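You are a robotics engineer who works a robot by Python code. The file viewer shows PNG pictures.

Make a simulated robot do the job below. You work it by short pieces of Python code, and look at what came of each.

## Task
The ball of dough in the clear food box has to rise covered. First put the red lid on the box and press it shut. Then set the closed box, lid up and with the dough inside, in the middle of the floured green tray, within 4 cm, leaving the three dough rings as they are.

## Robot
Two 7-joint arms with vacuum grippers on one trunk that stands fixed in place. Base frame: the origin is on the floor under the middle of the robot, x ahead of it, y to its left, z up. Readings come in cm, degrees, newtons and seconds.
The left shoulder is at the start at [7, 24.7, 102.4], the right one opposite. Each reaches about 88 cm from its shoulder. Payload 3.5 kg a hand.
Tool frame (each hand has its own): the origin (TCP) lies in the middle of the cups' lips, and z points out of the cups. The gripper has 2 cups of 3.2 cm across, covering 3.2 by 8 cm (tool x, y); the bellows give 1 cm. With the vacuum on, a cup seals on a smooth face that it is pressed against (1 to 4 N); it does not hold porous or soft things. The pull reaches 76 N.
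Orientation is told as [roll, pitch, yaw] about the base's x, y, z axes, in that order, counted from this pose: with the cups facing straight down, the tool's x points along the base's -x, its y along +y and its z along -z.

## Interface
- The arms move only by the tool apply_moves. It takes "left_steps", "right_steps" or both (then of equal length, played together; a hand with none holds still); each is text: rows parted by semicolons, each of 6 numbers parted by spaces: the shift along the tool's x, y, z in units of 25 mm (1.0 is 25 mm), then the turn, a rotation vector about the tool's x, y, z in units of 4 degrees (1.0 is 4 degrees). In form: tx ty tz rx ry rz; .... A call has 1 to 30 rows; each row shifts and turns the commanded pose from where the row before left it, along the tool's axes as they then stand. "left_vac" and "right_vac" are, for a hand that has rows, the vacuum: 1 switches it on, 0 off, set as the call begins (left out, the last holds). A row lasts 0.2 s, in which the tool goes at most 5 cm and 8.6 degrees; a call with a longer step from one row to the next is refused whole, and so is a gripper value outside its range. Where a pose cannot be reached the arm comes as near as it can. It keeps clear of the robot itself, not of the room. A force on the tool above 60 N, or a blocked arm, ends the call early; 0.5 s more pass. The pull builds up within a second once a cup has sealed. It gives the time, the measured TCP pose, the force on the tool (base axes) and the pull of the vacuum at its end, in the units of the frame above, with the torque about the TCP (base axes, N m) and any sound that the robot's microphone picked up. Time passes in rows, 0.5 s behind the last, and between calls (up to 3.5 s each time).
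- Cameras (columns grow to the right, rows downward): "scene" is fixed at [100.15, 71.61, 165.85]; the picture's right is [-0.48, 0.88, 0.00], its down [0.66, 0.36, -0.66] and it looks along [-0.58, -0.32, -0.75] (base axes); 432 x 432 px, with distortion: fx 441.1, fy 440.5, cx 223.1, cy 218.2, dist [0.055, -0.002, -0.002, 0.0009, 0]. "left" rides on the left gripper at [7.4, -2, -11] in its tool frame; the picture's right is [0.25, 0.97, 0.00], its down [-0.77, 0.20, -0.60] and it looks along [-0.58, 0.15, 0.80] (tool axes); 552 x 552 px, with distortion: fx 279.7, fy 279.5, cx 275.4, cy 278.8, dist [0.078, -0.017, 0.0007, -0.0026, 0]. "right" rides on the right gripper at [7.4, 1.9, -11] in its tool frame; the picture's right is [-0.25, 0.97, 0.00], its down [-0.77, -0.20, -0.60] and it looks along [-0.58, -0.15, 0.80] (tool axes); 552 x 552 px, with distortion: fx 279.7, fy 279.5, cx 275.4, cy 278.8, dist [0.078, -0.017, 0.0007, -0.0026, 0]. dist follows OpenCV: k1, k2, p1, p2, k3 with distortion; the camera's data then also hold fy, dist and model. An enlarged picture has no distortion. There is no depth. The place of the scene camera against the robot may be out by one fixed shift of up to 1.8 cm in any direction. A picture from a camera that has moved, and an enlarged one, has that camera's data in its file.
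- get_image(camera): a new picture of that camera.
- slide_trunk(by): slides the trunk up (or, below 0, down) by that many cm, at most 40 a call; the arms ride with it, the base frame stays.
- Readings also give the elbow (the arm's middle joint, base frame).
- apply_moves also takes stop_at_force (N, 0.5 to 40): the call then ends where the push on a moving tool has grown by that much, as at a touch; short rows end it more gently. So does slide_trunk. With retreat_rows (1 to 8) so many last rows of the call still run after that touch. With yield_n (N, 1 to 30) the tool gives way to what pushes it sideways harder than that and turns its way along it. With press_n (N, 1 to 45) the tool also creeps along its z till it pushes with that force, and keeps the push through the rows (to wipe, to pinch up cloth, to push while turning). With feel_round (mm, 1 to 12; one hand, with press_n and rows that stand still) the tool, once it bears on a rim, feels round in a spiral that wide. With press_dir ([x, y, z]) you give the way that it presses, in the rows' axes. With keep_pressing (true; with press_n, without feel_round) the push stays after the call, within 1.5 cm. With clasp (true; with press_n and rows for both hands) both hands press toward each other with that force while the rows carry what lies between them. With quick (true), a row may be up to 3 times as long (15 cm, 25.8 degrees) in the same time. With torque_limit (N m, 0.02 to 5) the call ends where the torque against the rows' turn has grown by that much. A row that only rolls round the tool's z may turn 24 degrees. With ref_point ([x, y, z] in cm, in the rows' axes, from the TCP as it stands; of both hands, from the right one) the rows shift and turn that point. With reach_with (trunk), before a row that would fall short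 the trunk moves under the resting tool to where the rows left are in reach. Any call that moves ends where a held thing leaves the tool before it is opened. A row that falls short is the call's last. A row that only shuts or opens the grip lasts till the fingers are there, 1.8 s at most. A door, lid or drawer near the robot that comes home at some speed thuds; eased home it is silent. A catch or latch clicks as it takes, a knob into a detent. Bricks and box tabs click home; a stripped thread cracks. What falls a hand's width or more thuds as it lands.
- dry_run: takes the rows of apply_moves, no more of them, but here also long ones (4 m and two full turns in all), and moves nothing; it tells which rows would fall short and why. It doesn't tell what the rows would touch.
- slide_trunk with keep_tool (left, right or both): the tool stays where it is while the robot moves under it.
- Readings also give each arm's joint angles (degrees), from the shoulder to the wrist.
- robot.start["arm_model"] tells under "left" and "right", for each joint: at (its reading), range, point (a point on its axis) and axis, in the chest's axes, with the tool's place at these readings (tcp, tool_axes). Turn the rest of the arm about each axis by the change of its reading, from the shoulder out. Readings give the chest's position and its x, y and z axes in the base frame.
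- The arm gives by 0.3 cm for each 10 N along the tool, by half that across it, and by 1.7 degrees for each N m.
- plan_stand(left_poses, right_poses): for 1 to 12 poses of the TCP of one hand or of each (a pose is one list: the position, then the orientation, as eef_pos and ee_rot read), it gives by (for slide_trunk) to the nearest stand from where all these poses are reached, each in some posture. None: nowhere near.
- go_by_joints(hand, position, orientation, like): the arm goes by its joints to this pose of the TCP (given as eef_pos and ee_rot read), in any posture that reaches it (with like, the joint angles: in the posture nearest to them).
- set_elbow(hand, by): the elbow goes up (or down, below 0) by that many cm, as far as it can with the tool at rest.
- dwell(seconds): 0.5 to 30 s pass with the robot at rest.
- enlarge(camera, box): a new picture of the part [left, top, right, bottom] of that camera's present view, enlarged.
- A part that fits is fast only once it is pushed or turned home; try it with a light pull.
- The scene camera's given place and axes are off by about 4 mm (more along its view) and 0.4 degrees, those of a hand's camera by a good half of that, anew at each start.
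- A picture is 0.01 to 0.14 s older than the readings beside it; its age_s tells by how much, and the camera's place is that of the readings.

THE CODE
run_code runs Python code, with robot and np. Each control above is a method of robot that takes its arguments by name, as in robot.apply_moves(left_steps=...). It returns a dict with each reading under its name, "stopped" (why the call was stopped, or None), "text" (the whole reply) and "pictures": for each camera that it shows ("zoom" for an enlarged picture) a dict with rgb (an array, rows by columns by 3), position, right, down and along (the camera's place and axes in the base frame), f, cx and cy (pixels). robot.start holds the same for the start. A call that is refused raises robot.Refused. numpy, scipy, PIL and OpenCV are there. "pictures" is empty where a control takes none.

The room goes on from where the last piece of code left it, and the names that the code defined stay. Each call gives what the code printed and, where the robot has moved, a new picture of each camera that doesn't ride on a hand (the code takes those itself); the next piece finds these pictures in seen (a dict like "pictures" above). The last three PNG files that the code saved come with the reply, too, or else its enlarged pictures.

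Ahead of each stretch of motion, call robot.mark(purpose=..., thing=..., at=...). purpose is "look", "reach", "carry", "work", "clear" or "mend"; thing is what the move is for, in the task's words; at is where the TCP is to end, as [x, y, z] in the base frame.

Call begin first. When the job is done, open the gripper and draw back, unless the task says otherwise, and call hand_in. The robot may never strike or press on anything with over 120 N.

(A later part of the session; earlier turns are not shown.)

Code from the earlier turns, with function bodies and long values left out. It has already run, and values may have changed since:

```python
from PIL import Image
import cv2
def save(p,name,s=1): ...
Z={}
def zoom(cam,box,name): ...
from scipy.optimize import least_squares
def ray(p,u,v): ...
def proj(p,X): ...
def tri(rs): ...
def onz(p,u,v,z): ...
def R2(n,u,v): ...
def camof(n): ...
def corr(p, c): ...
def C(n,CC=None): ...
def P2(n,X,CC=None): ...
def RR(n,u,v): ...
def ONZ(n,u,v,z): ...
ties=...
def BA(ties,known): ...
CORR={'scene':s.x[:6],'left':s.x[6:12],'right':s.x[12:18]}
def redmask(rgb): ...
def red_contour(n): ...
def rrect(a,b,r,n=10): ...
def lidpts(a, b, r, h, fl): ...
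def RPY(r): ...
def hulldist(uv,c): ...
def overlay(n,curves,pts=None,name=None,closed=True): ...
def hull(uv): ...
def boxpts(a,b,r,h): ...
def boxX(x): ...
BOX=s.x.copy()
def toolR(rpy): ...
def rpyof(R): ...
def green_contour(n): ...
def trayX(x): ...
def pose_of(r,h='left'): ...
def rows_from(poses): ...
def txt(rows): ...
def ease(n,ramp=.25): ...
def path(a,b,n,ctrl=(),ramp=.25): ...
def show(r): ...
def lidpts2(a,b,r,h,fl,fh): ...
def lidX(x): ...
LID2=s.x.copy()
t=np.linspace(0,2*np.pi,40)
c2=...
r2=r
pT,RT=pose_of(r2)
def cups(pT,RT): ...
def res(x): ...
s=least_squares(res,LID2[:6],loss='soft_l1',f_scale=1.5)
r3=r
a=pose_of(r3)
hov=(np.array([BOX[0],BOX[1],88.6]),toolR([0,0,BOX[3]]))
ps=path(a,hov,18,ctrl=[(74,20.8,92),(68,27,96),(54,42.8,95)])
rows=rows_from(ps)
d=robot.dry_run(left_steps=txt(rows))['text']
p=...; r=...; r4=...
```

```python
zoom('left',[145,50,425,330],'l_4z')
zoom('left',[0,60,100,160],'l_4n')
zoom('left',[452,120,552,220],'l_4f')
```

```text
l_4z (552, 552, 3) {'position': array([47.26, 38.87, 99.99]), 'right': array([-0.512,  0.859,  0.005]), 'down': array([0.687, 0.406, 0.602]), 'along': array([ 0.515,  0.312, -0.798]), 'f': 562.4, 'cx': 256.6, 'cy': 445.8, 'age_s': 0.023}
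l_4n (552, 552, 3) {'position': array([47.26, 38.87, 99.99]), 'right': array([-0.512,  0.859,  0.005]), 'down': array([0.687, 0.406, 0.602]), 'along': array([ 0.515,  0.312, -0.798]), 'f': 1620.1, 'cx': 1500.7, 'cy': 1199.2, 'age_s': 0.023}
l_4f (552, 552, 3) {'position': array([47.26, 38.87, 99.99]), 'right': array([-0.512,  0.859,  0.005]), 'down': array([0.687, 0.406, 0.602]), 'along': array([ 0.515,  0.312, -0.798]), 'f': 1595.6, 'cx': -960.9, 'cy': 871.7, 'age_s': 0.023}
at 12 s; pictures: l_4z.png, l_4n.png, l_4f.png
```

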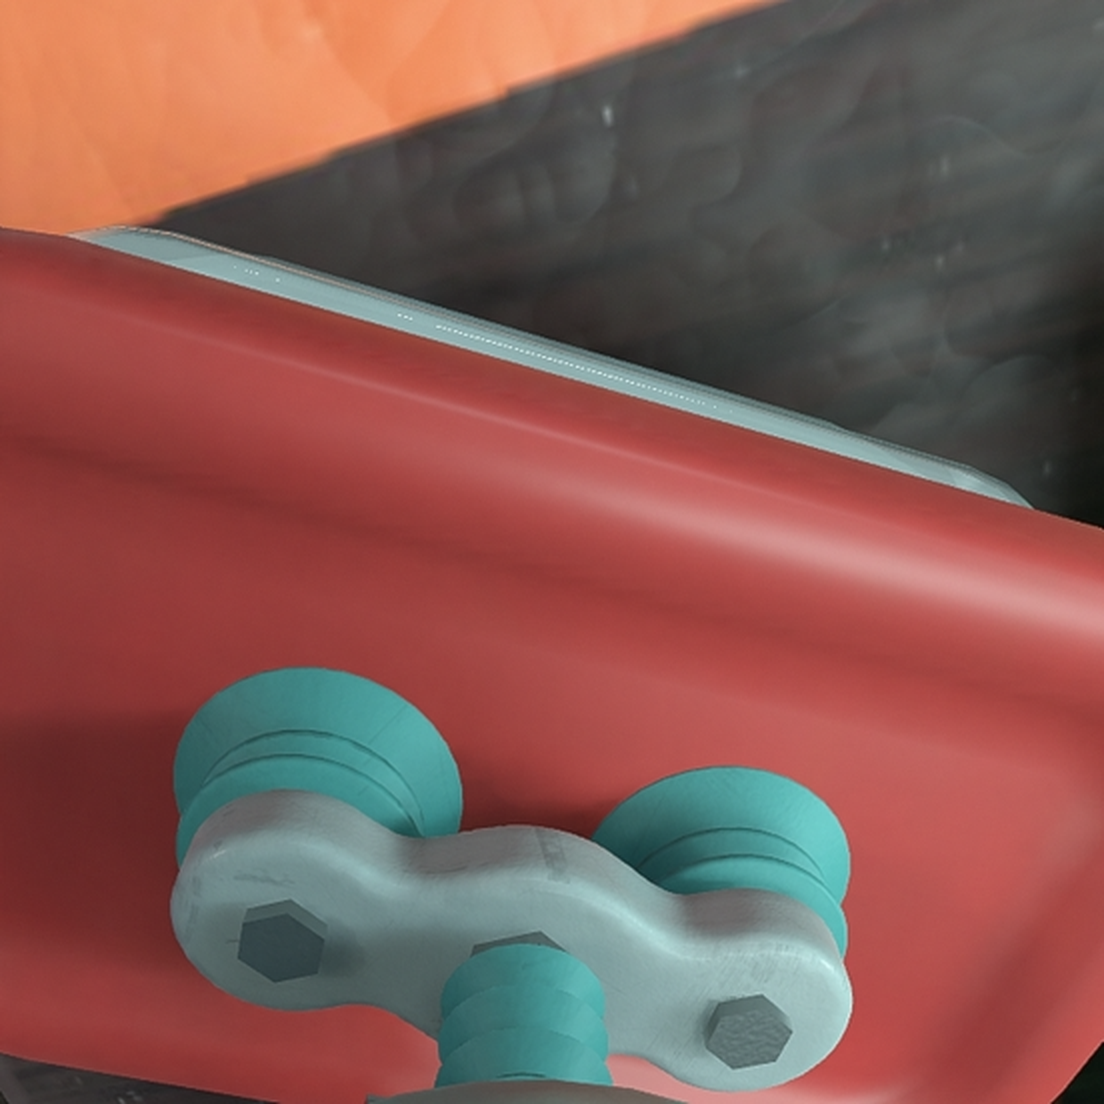

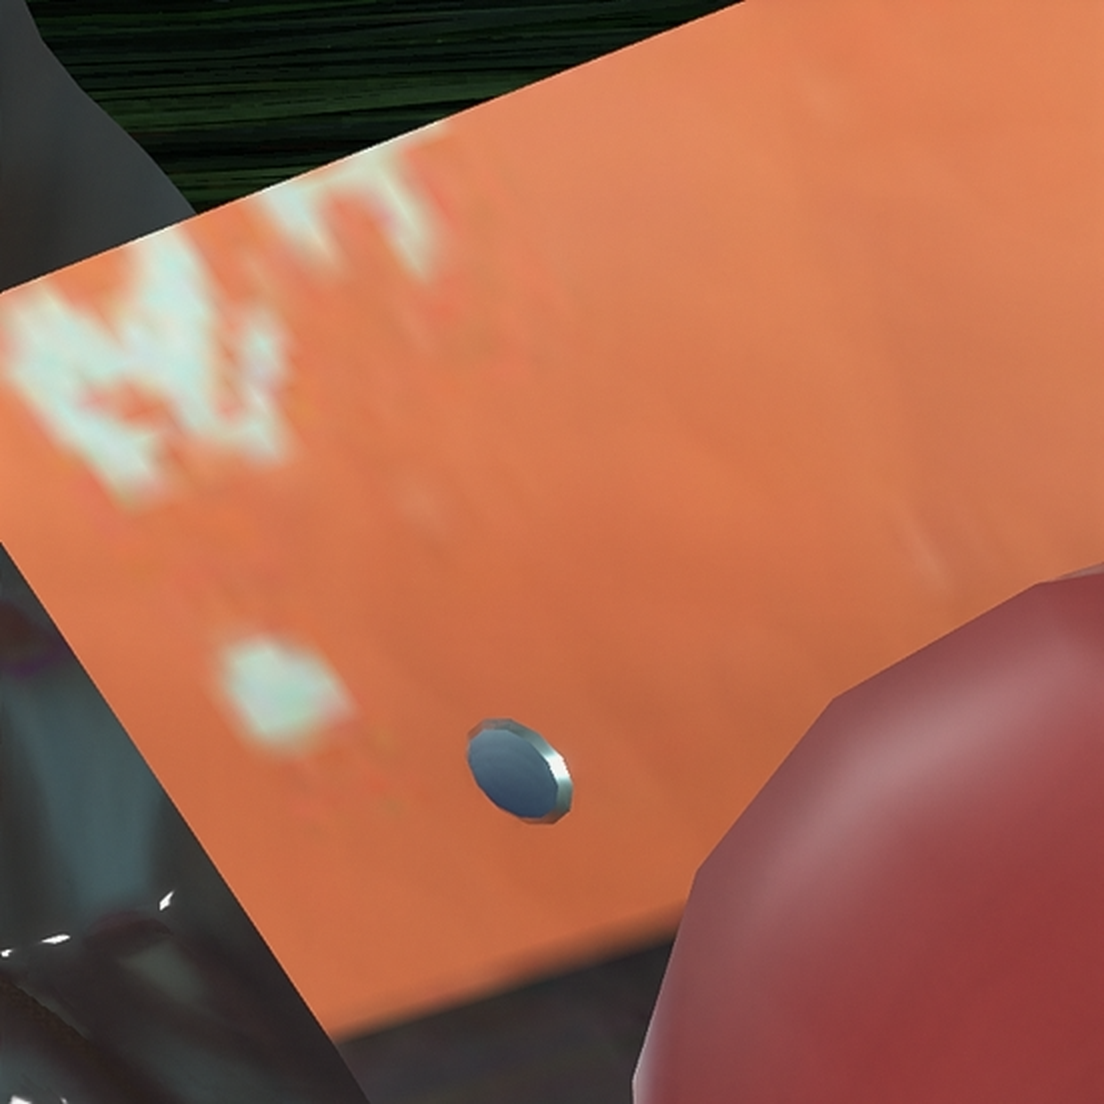

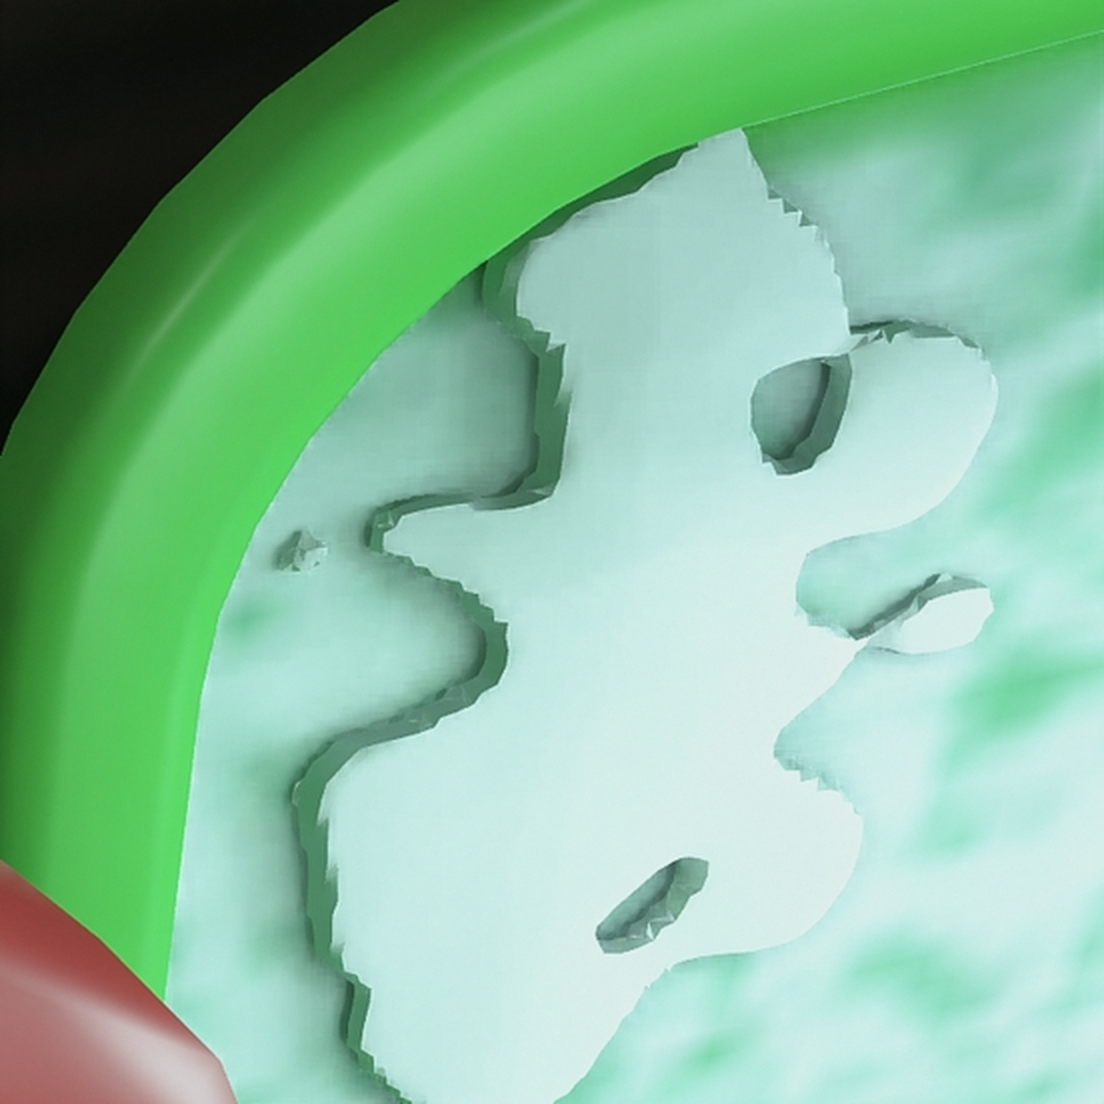

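```python
TP=[tri([RR(n,*uv) for n,uv in t_.items()])[0] for t_ in ties]
k4=[('l_4n',TP[0],(520,771)),('l_4n',TP[1],(283,693)),('l_4f',TP[7],(653,905)),('l_4f',TP[9],(800,410)),('l_4f',TP[8],(945,615))]
be=np.array([(100,229),(130,227),(190,238),(300,267),(500,324),(700,382),(900,441),(960,459),(1005,483),(1028,502)],float)
def hc(n,step=6):
    c=red_contour(n); return c[hulldist(c,c)>-2][::step]
c4=hc('l_4'); s4=hc('s_4')
s4=s4[~((s4[:,0]>735)&(s4[:,1]>335)&(s4[:,1]<565))]
def res(x):
    CC=dict(CORR);CC['left']=x[6:12]
    X=lidX(np.r_[x[:6],LID2[6:]])
    rr=[hulldist(P2('l_4',X,CC),c4)/3,hulldist(P2('s_4',X,CC),s4)/3,hulldist(P2('l_4z',boxX(BOX),CC),be)/1.5,x[6:9]/.25,x[9:12]/.3]
    rr+=[(P2(n,X_,CC)[0]-uv)/4 for n,X_,uv in k4]
    return np.concatenate(rr)
s=least_squares(res,np.r_[53.8,43,89,0,0,16,CORR['left']],loss='soft_l1')
print(s.x,s.fun[-26:]); print(BOX[:4], r4['left_eef_pos'],r4['left_ee_rot'])
L4=s.x.copy(); CC=dict(CORR);CC['left']=L4[6:12]; X=lidX(np.r_[L4[:6],LID2[6:]])
overlay('l_4',[hull(P2('l_4',X,CC)),hull(P2('l_4',boxX(BOX),CC))],c4)
overlay('l_4z',[hull(P2('l_4z',X,CC)),hull(P2('l_4z',boxX(BOX),CC))]+[P2('l_4z',c,CC) for c in cups(*pose_of(r4))],be)
overlay('s_4',[hull(P2('s_4',X,CC)),hull(P2('s_4',boxX(BOX),CC))],s4)
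s_=least_squares(lambda x:hulldist(P2('s_4',lidX(np.r_[x,LID2[6:]])),s4),L4[:6],loss='soft_l1');print(s_.x)
s_=least_squares(lambda x:hulldist(P2('l_4',lidX(np.r_[x,LID2[6:]]),CC),c4),L4[:6],loss='soft_l1');print(s_.x)
```

```text
[ 50.642  42.159  85.111 -15.532  -1.925  30.18   -1.074  -2.567   4.432
  -0.298  -1.151   1.286] [ -0.373   0.572   0.416   0.14   -3.119  -7.024 -11.574 -13.133 -21.077
 -29.482  -4.296 -10.268  17.73   -0.993  -3.838   4.286 -82.592  35.194
 -98.567  33.096 238.537  33.032 268.723  -0.429 267.793  12.445]
[53.822 42.994 83.841 15.777] [53.79, 42.99, 88.89] [0.3, 0.2, 16.0]
[53.591 42.697 88.676  0.423 -1.068 15.852]
[ 50.722  41.449  85.472  -3.683 -15.389  30.307]
at 12 s; pictures: l_4_o.png, l_4z_o.png, s_4_o.png
```

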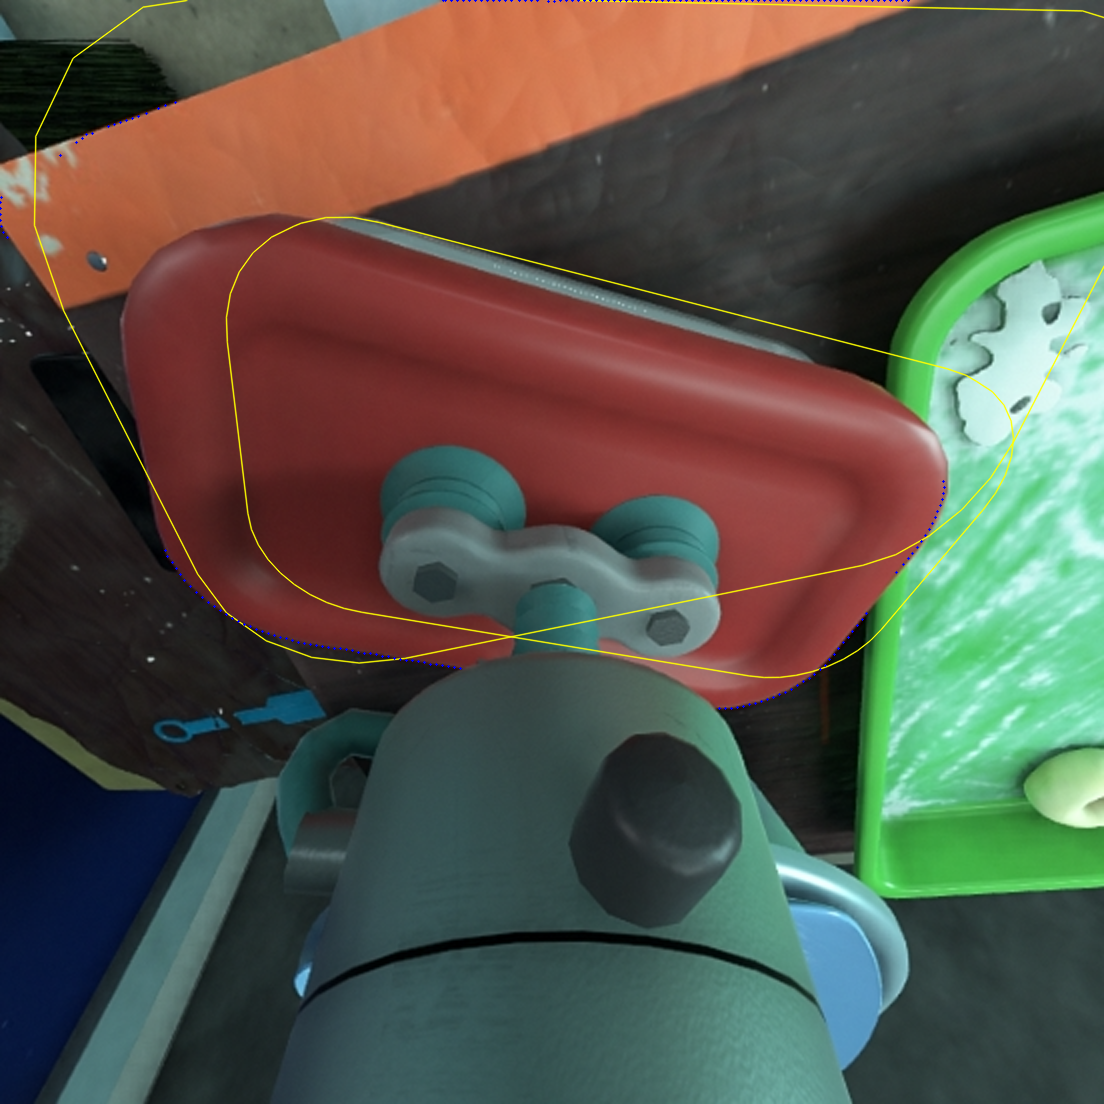

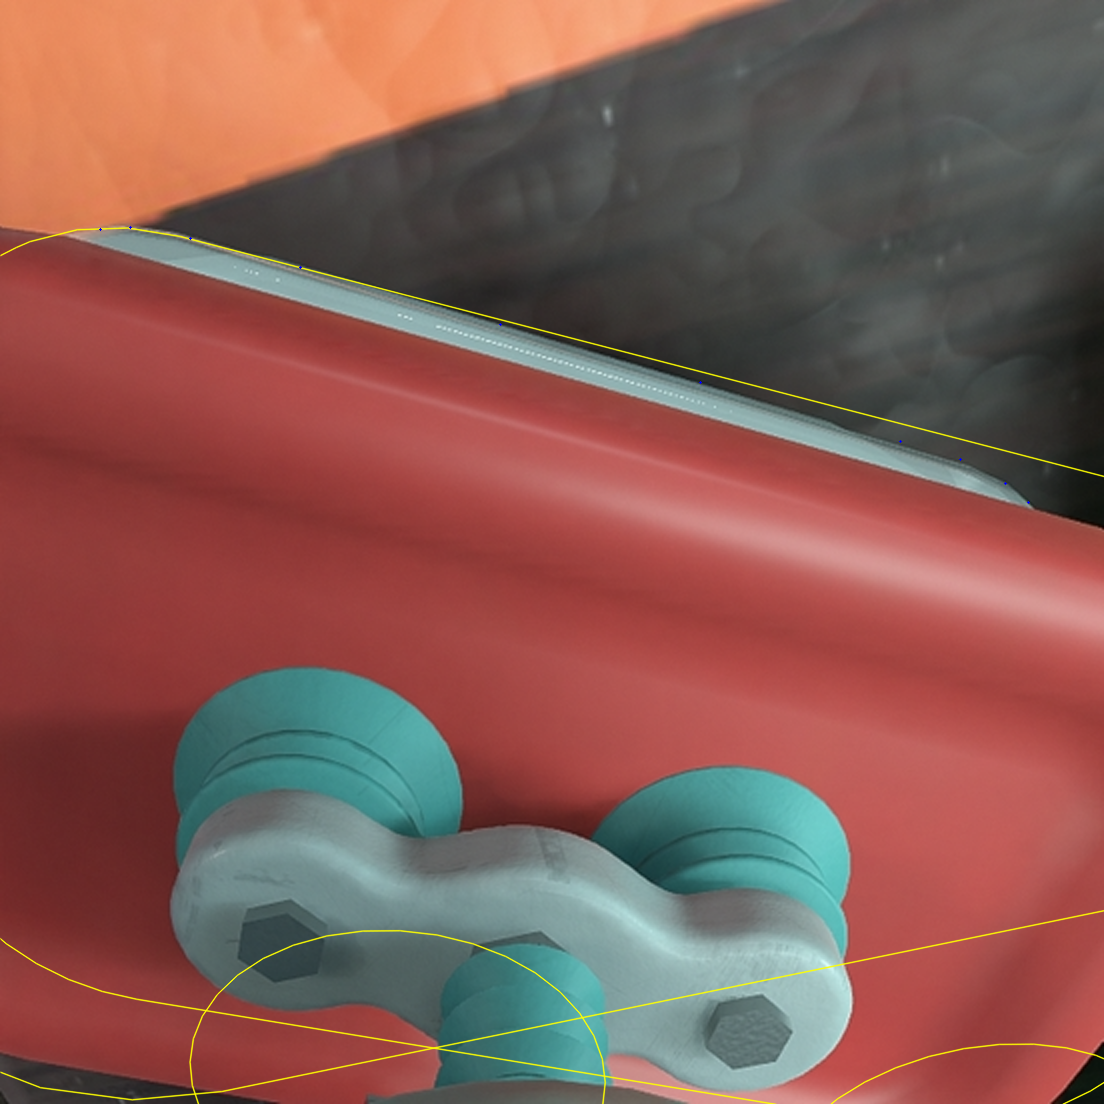

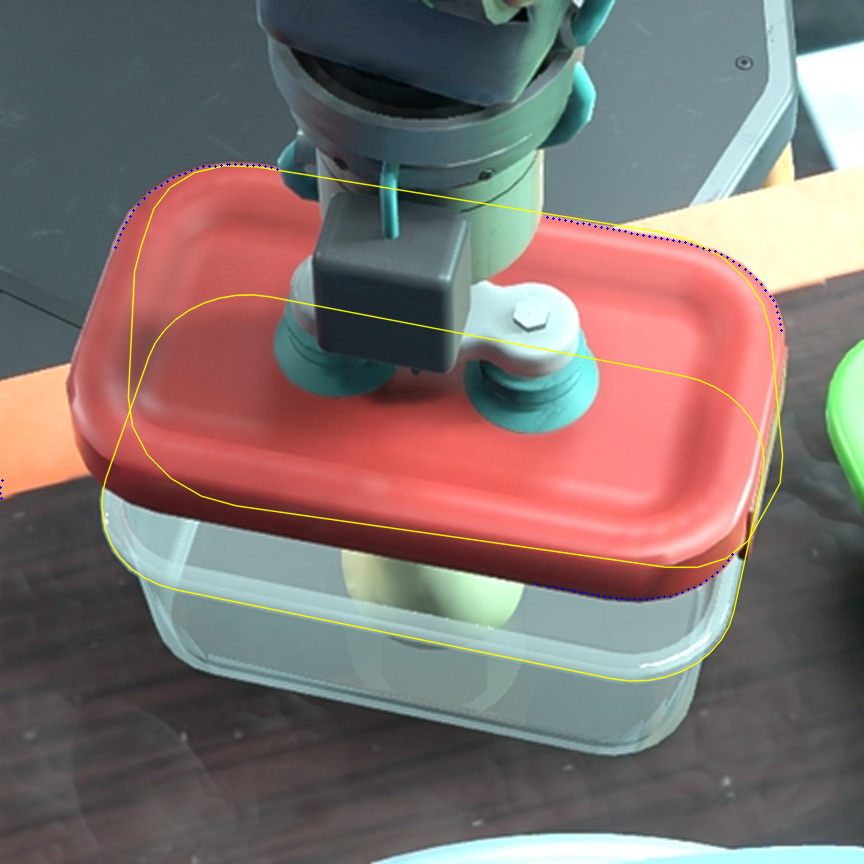

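```python
from scipy.ndimage import map_coordinates, gaussian_filter
def edges(n,X,CC,w=14,step=8,excl=None):
    big=cv2.resize(Z[n]['rgb'],None,fx=2,fy=2,interpolation=cv2.INTER_CUBIC).astype(float)
    H=hull(P2(n,X,CC)); cen=H.mean(0); out=[]
    for a,b in zip(H,np.roll(H,-1,0)):
        Ln=np.linalg.norm(b-a); tdir=(b-a)/Ln; nr=np.array([tdir[1],-tdir[0]]); nr*=np.sign(nr@(a-cen))
        for u in np.arange(step/2,Ln,step):
            q=a+u*tdir
            if excl is not None and excl(q): continue
            ss=np.arange(-w,w+.1,.5); Q=q+ss[:,None]*nr
            v=np.stack([np.mean([map_coordinates(big[...,k],[Q[:,1]+o*tdir[1],Q[:,0]+o*tdir[0]],order=1) for o in(-2,0,2)],0) for k in range(3)],1)
            g=np.linalg.norm(np.gradient(v,axis=0),axis=1); i=g.argmax()
            if 1<i<len(ss)-2: out.append(Q[i])
    return np.array(out)
exl=lambda q: 450<q[0]<730 and q[1]>600
exs=lambda q: (268<q[0]<552 and q[1]<300) or (q[0]>730 and 335<q[1]<570) or (q[0]<125 and 235<q[1]<460)
x=np.r_[53.6,42.9,89,0,0,16,CORR['left']]
for it in range(3):
    CC=dict(CORR);CC['left']=x[6:12]; X=lidX(np.r_[x[:6],LID2[6:]])
    c4=edges('l_4',X,CC,w=[14,8,6][it],excl=exl); s4=edges('s_4',X,CC,w=[14,8,6][it],excl=exs)
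    def res(x):
        CC=dict(CORR);CC['left']=x[6:12]
        X=lidX(np.r_[x[:6],LID2[6:]])
        rr=[hulldist(P2('l_4',X,CC),c4)/3,hulldist(P2('s_4',X,CC),s4)/3,hulldist(P2('l_4z',boxX(BOX),CC),be)/1.5,x[6:9]/.25,x[9:12]/.3]
        rr+=[(P2(n,X_,CC)[0]-uv)/4 for n,X_,uv in k4]
        return np.concatenate(rr)
    s=least_squares(res,x,loss='soft_l1'); x=s.x
    print(x)
print(s.fun[-26:]); print(BOX[:4], r4['left_eef_pos'],r4['left_ee_rot'])
L4=s.x.copy(); CC=dict(CORR);CC['left']=L4[6:12]; X=lidX(np.r_[L4[:6],LID2[6:]])
overlay('l_4',[hull(P2('l_4',X,CC)),hull(P2('l_4',boxX(BOX),CC))],c4)
overlay('l_4z',[hull(P2('l_4z',X,CC)),hull(P2('l_4z',boxX(BOX),CC))]+[P2('l_4z',c,CC) for c in cups(*pose_of(r4))],be)
overlay('s_4',[hull(P2('s_4',X,CC)),hull(P2('s_4',boxX(BOX),CC))],s4)
s_=least_squares(lambda x:hulldist(P2('s_4',lidX(np.r_[x,LID2[6:]])),s4),L4[:6],loss='soft_l1');print(s_.x)
s_=least_squares(lambda x:hulldist(P2('l_4',lidX(np.r_[x,LID2[6:]]),CC),c4),L4[:6],loss='soft_l1');print(s_.x)
```

```text
[53.78  42.803 88.946  0.316  0.018 16.077  0.042 -0.114  0.252  0.03
  0.208  0.104]
[53.797 42.813 88.97   0.36   0.258 16.132  0.109 -0.157  0.229 -0.124
  0.093  0.06 ]
[53.797 42.814 88.971  0.354  0.262 16.137  0.108 -0.157  0.23  -0.122
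  0.095  0.061]
[-1.409 -0.499 -0.203  1.86   2.876  3.253  2.99   2.719 -1.002 -2.087
  0.432 -0.627  0.92  -0.405  0.316  0.204  0.465 -0.364  0.176 -0.248
  2.382  0.193 -0.153 -1.684 -0.769 -0.728]
[53.822 42.994 83.841 15.777] [53.79, 42.99, 88.89] [0.3, 0.2, 16.0]
[53.794 42.803 88.962  0.467 -0.042 15.954]
[53.807 42.808 88.973  0.438  0.556 16.24 ]
at 12 s; pictures: l_4_o.png, l_4z_o.png, s_4_o.png
```

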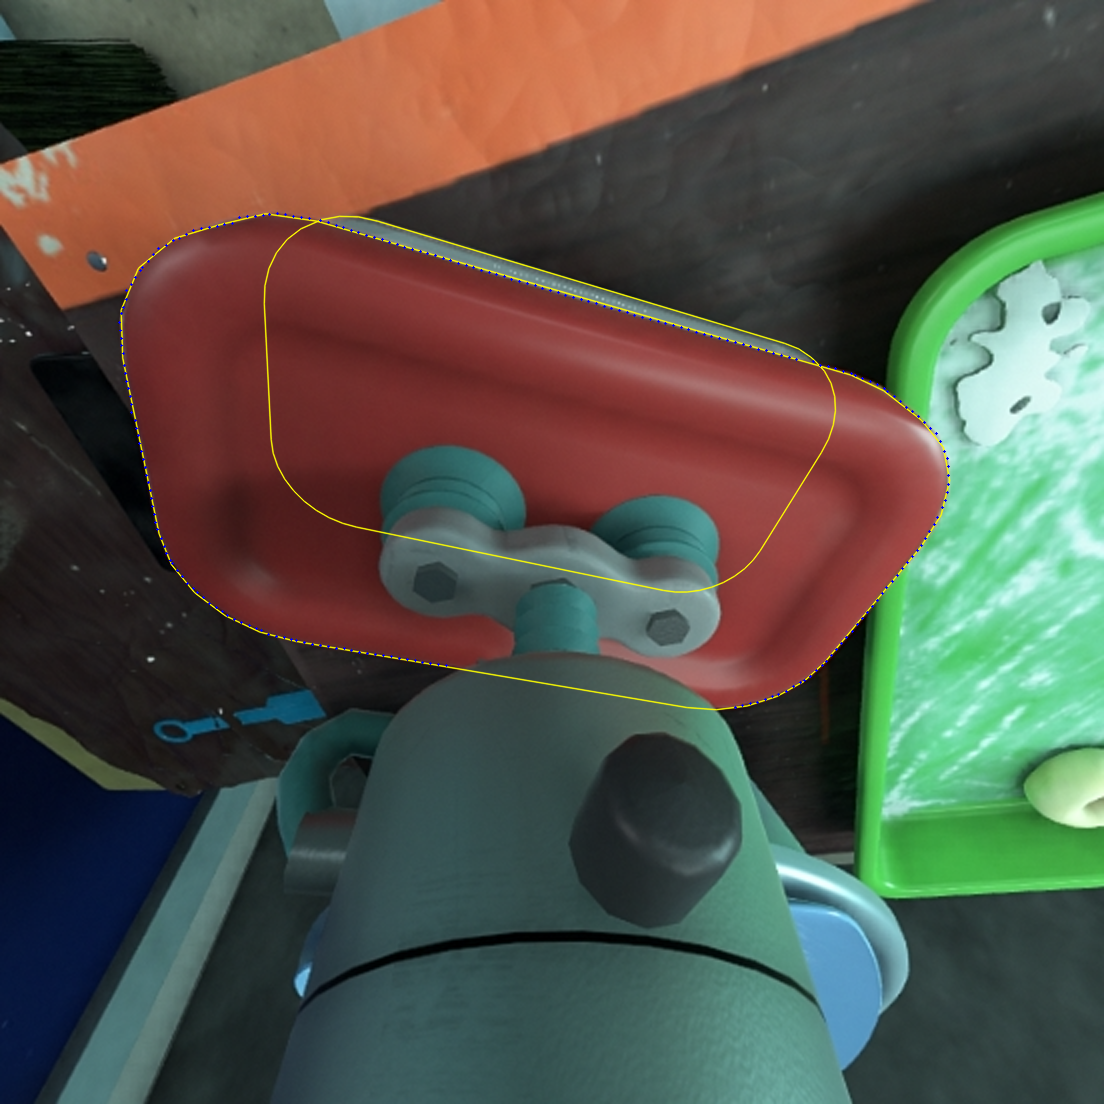

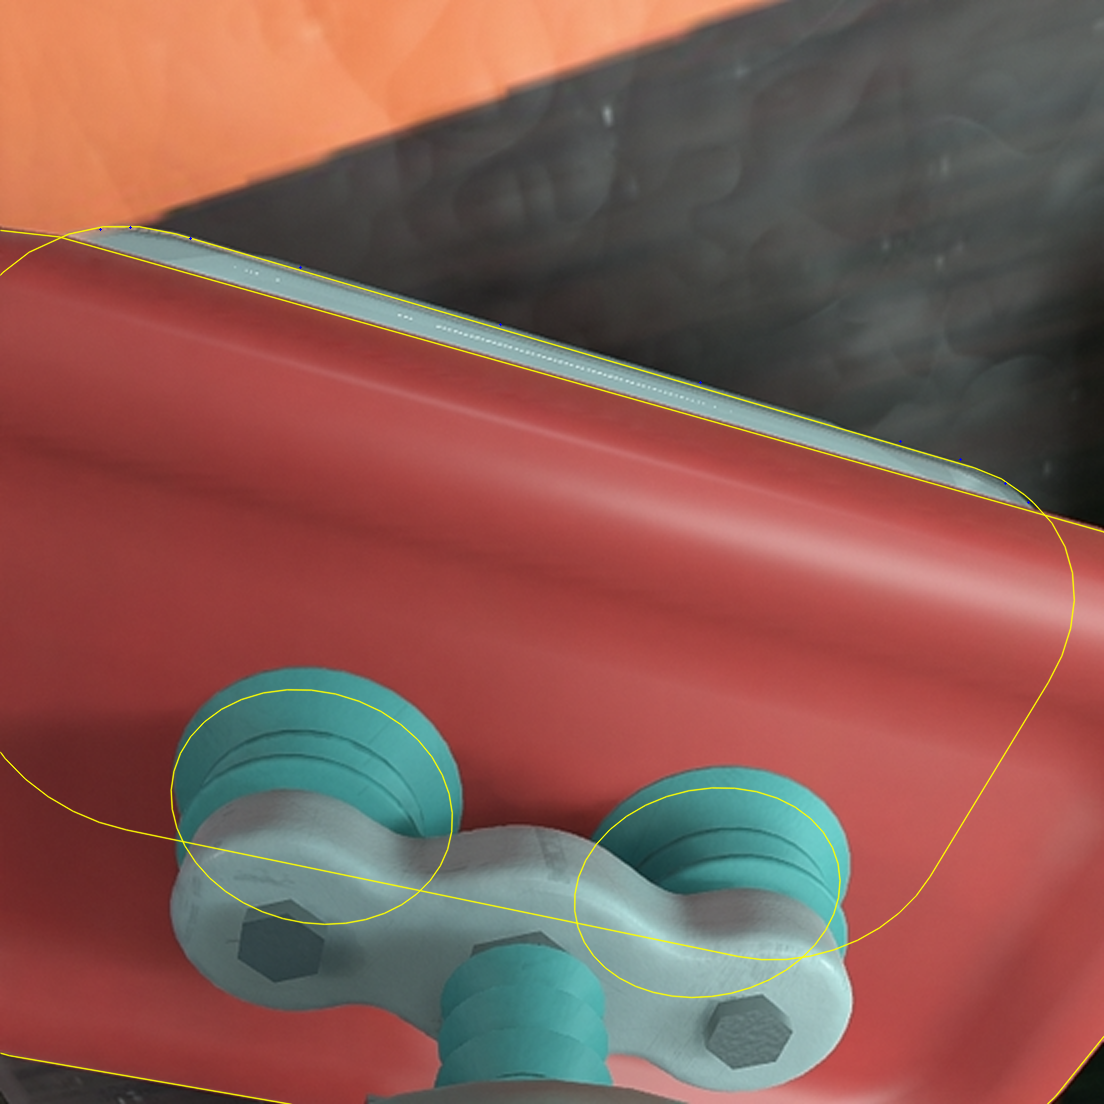

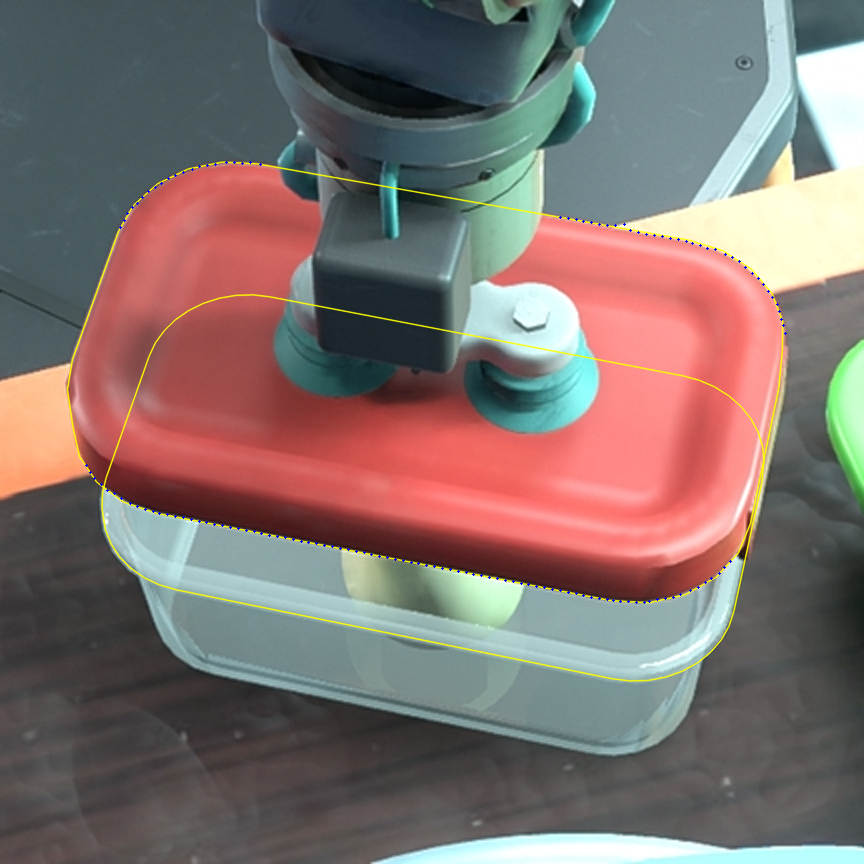

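```python
a=pose_of(r4)
dR=RPY([0,0,15.8])@RPY([.35,.22,16.1]).T
b=(a[0]+[0.01,0.16,-2.5],dR@a[1])
ps=path(a,b,5,ramp=.01)
ps+=[(b[0]-[0,0,.2*i],b[1]) for i in range(1,16)]
robot.mark(purpose='carry',thing='red lid onto the clear food box',at=[53.8,43.15,84.2])
r=robot.apply_moves(left_steps=txt(rows_from(ps)),stop_at_force=6); print(r['text']); r5=r
p=robot.get_image(camera='left')['pictures']['left']; Z['l_5']=p; save(p,'l_5.png',2)
zoom('scene',[170,225,270,325],'s_5')
zoom('right',[472,100,552,180],'r_5')
```

```text
t: 15.1
left_eef_pos: [53.82, 43.06, 85.22]
left_ee_rot: [-0.3, 0.2, 15.6]
left_force: [0.2, -0.1, -0.1]
left_moment: [0.01, 0.01, 0.02]
left_pull: 75.6
left_joint angles: [134.8, 2.8, -33.9, 95.8, -28.8, -39.8, 7.9]
left_elbow: [33.96, 28.08, 126.01]
right_eef_pos: [45.71, 3.3, 112.58]
right_ee_rot: [0.0, 0.1, 0.0]
right_force: [0.2, -0.2, 0.5]
right_moment: [0.0, -0.01, 0.01]
right_pull: 0.0
right_joint angles: [156.6, -10.1, 52.7, 74.6, 62.2, -75.7, -9.1]
right_elbow: [22.4, -16.06, 133.56]
left joints allow a turn about the tool's z of: [200.0, -200.0]
trunk travel left (down, up): [-52.0, 32.0]
chest position: [-0.05, 0.04, 102.4]
chest axes: [[1.0, 0.0, 0.0001], [0.0, 1.0, 0.0002], [-0.0001, -0.0002, 1.0]]
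stopped in row 13 (left hand): the force on the tool changed by as much as was asked; the commanded pose now lies on the row's line, as far along as the tool got
s_5 (432, 432, 3) {'position': array([100.15,  71.61, 165.85]), 'right': array([-0.479,  0.877,  0.   ]), 'down': array([ 0.656,  0.358, -0.664]), 'along': array([-0.583, -0.319, -0.748]), 'f': 1906.4, 'cx': 229.2, 'cy': -29.6, 'age_s': 0.023}
r_5 (552, 552, 3) {'position': array([ 38.3 ,   5.16, 123.66]), 'right': array([0.253, 0.968, 0.001]), 'down': array([ 0.771, -0.202,  0.604]), 'along': array([ 0.585, -0.152, -0.797]), 'f': 2005.3, 'cx': -1340.5, 'cy': 1224.6, 'age_s': 0.041}
at 15 s; pictures: scene, l_5.png, s_5.png, r_5.png
```

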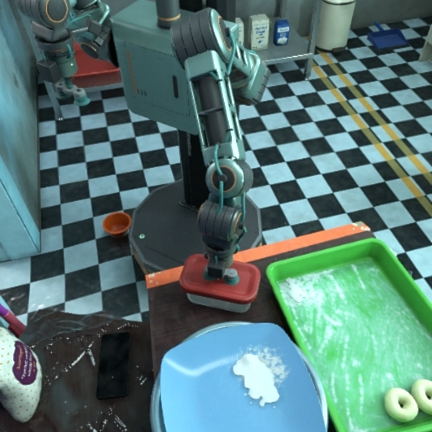

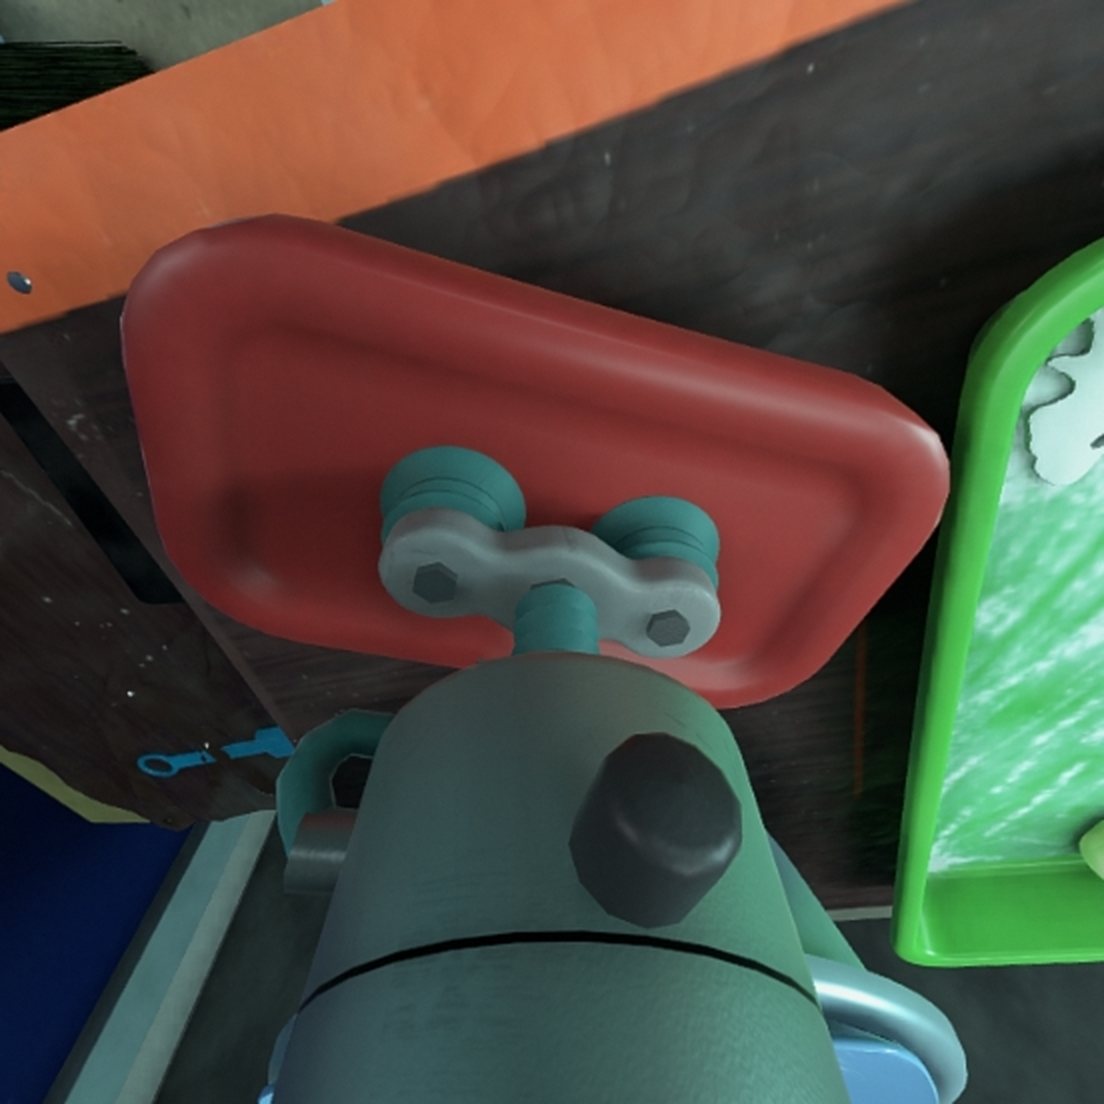

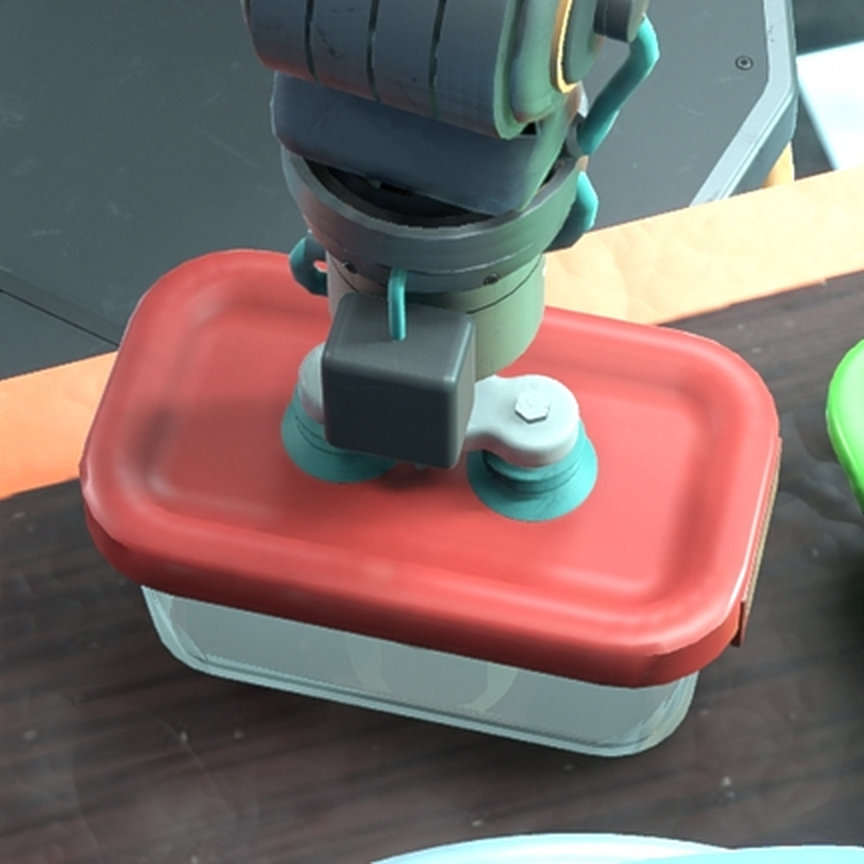

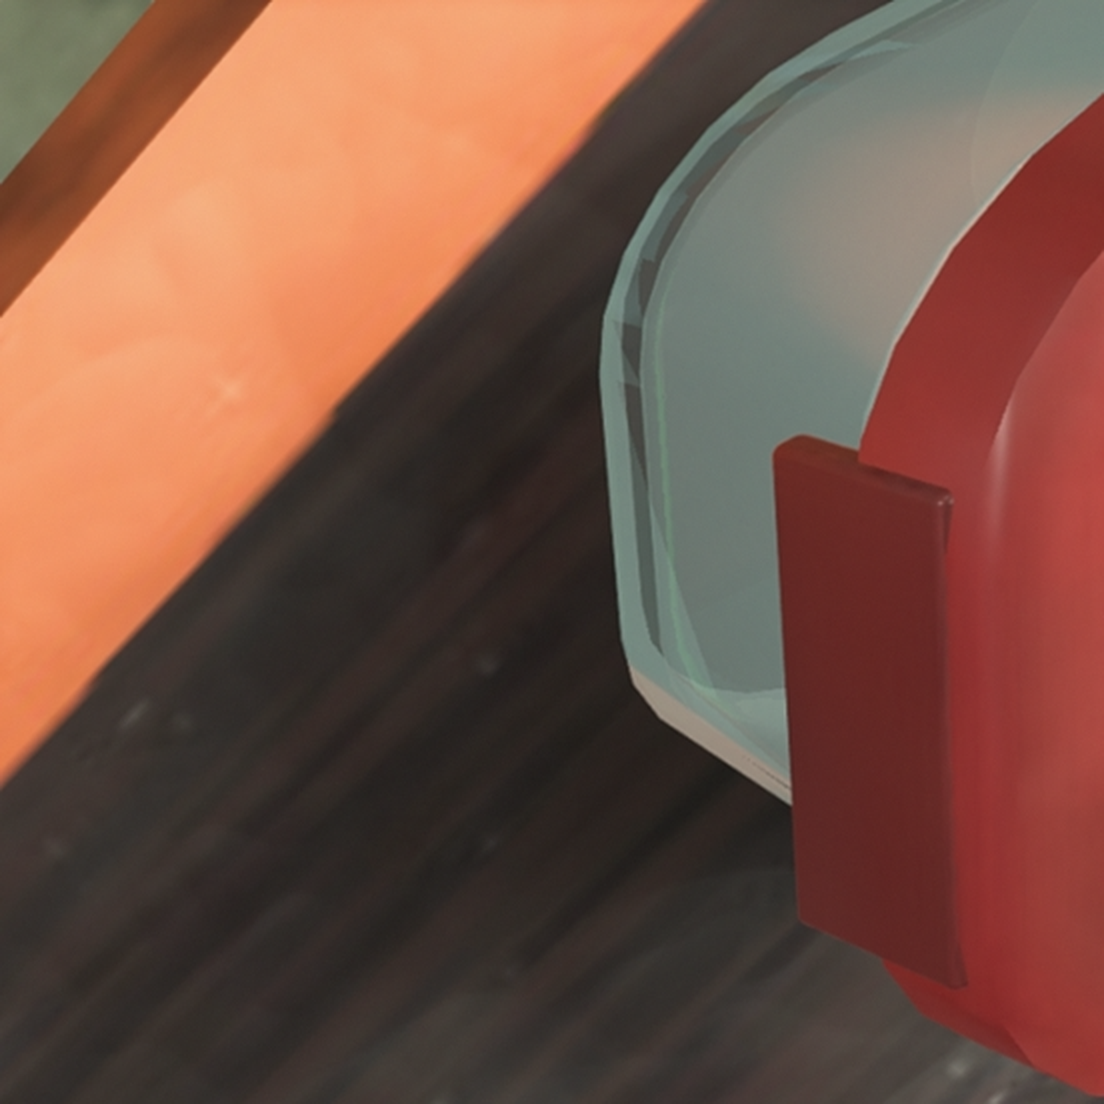

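```python
exs5=lambda q: (280<q[0]<556 and q[1]<380) or (q[0]>725 and 425<q[1]<655) or (q[0]<135 and 320<q[1]<545)
x=np.r_[53.82,42.9,85.3,0,0,15.8]
for it in range(3):
    s5=edges('s_5',lidX(np.r_[x,LID2[6:]]),CORR,w=[10,6,5][it],excl=exs5)
    x=least_squares(lambda x:hulldist(P2('s_5',lidX(np.r_[x,LID2[6:]])),s5),x,loss='soft_l1').x; print(x)
L5=x
overlay('s_5',[hull(P2('s_5',lidX(np.r_[x,LID2[6:]]))),hull(P2('s_5',boxX(BOX)))],s5)
overlay('r_5',[hull(P2('r_5',lidX(np.r_[x,LID2[6:]]))),hull(P2('r_5',boxX(BOX)))])
d=np.abs(Z['s_5']['rgb'].astype(int)-Z['s_4']['rgb']).astype(np.uint8)
Image.fromarray(np.clip(d.astype(int)*3,0,255).astype(np.uint8)).resize((864,864)).save('d.png')
```

```text
[53.966 42.981 85.538  0.056 -0.189 15.417]
[53.973 42.976 85.547  0.199 -0.211 15.334]
[53.972 42.976 85.546  0.181 -0.215 15.345]
at 15 s; pictures: s_5_o.png, r_5_o.png, d.png
```

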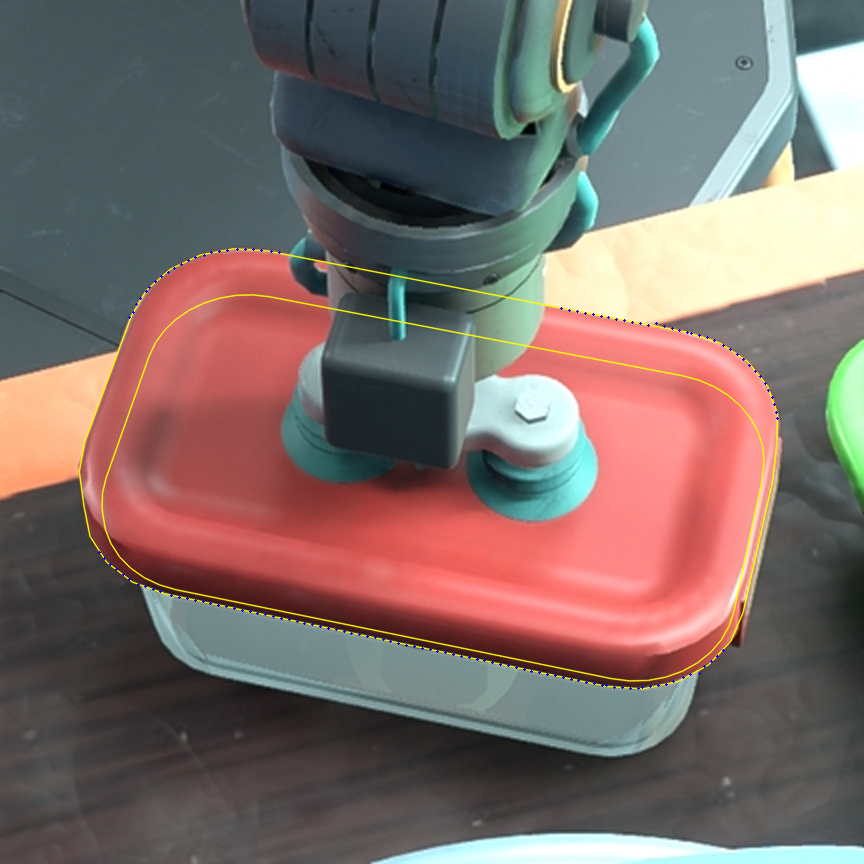

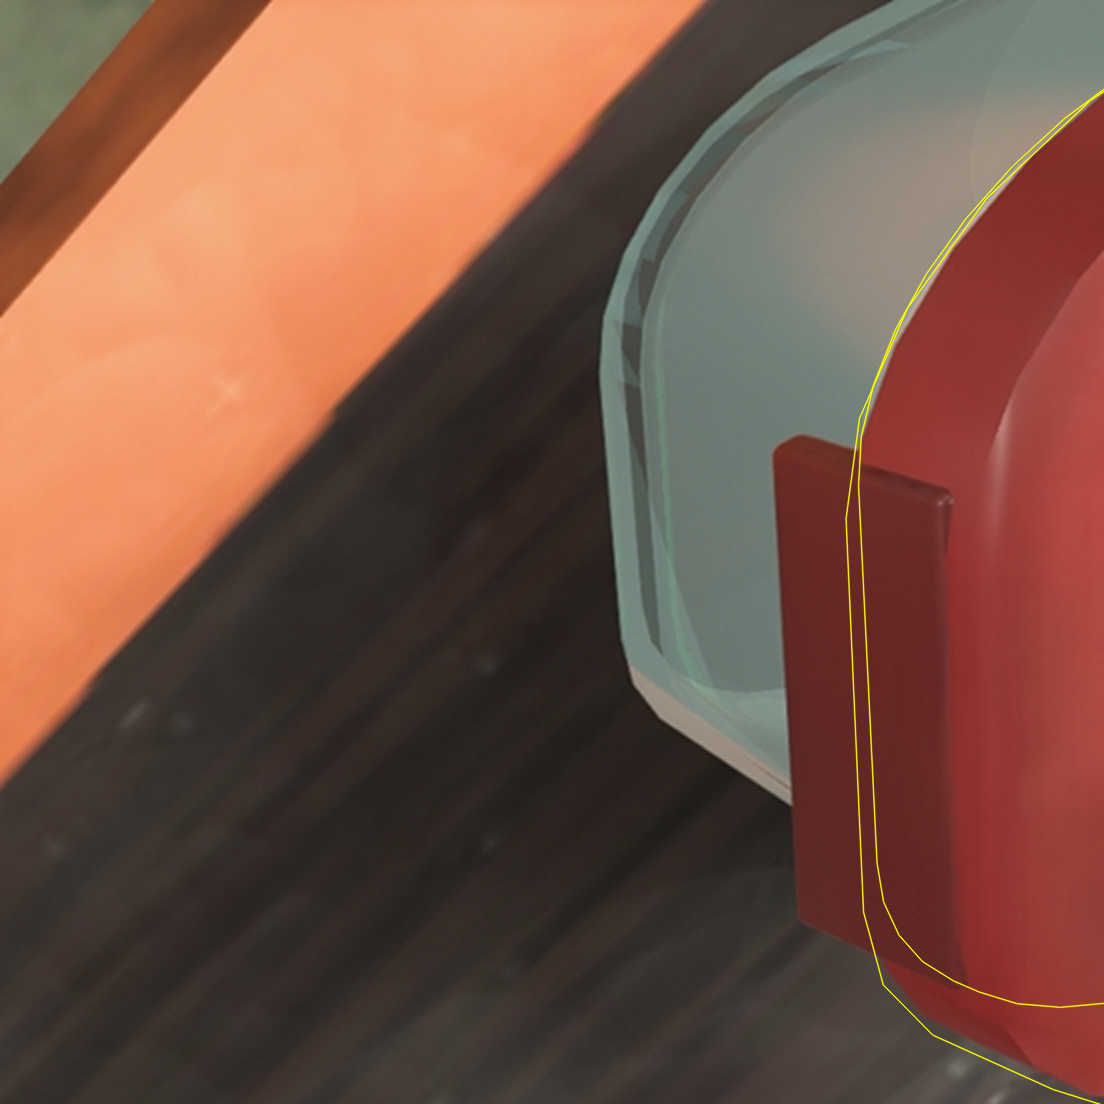

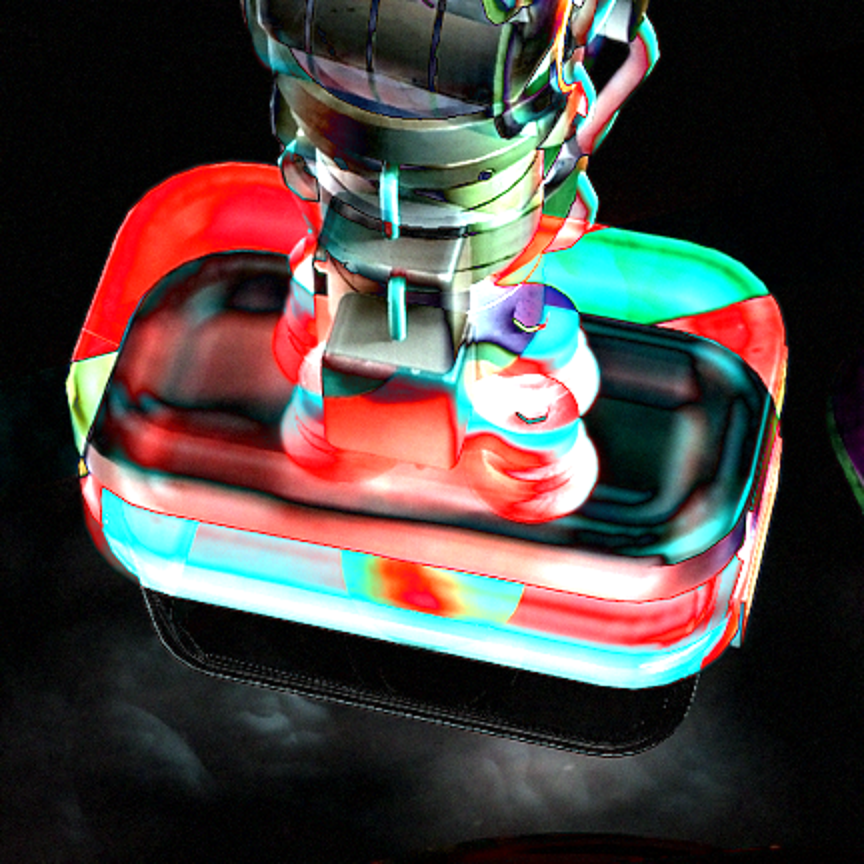

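```python
robot.mark(purpose='work',thing='press the red lid shut on the box',at=[53.8,43.06,84.2])
r=robot.apply_moves(left_steps=txt([[0]*6]*10),press_n=35); print(r['text']); r6=r
p=robot.get_image(camera='left')['pictures']['left']; Z['l_6']=p; save(p,'l_6.png',2)
zoom('scene',[170,225,270,325],'s_6')
zoom('right',[472,100,552,180],'r_6')
```

```text
t: 17.2
left_eef_pos: [53.79, 43.13, 83.96]
left_ee_rot: [0.0, -0.3, 15.7]
left_force: [1.3, 1.7, 33.0]
left_mean force: [0.58, 1.59, 20.85]
left_moment: [-0.12, 0.13, 0.0]
left_pull: 75.7
left_joint angles: [133.0, 3.1, -33.5, 95.8, -28.2, -37.7, 7.6]
left_elbow: [34.93, 28.17, 124.75]
right_eef_pos: [45.44, 3.0, 112.7]
right_ee_rot: [0.1, 0.0, 0.0]
right_force: [0.4, -0.8, 0.3]
right_mean force: [-0.03, -0.08, -0.19]
right_moment: [0.01, -0.01, -0.01]
right_pull: 0.1
right_joint angles: [156.5, -10.1, 52.8, 74.7, 62.2, -75.6, -9.1]
right_elbow: [22.64, -15.9, 133.57]
left joints allow a turn about the tool's z of: [200.0, -200.0]
trunk travel left (down, up): [-52.0, 32.0]
chest position: [-0.3, -0.26, 102.4]
chest axes: [[1.0, 0.0, 0.003], [0.0, 1.0, 0.0024], [-0.003, -0.0024, 1.0]]
heard: snap
s_6 (432, 432, 3) {'position': array([100.15,  71.61, 165.85]), 'right': array([-0.479,  0.877,  0.   ]), 'down': array([ 0.656,  0.358, -0.664]), 'along': array([-0.583, -0.319, -0.748]), 'f': 1906.4, 'cx': 229.2, 'cy': -29.6, 'age_s': 0.034}
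r_6 (552, 552, 3) {'position': array([ 38.  ,   4.89, 123.88]), 'right': array([0.251, 0.968, 0.003]), 'down': array([ 0.771, -0.202,  0.604]), 'along': array([ 0.586, -0.149, -0.797]), 'f': 2005.3, 'cx': -1340.5, 'cy': 1224.6, 'age_s': 0.019}
at 17 s; pictures: scene, l_6.png, s_6.png, r_6.png
```

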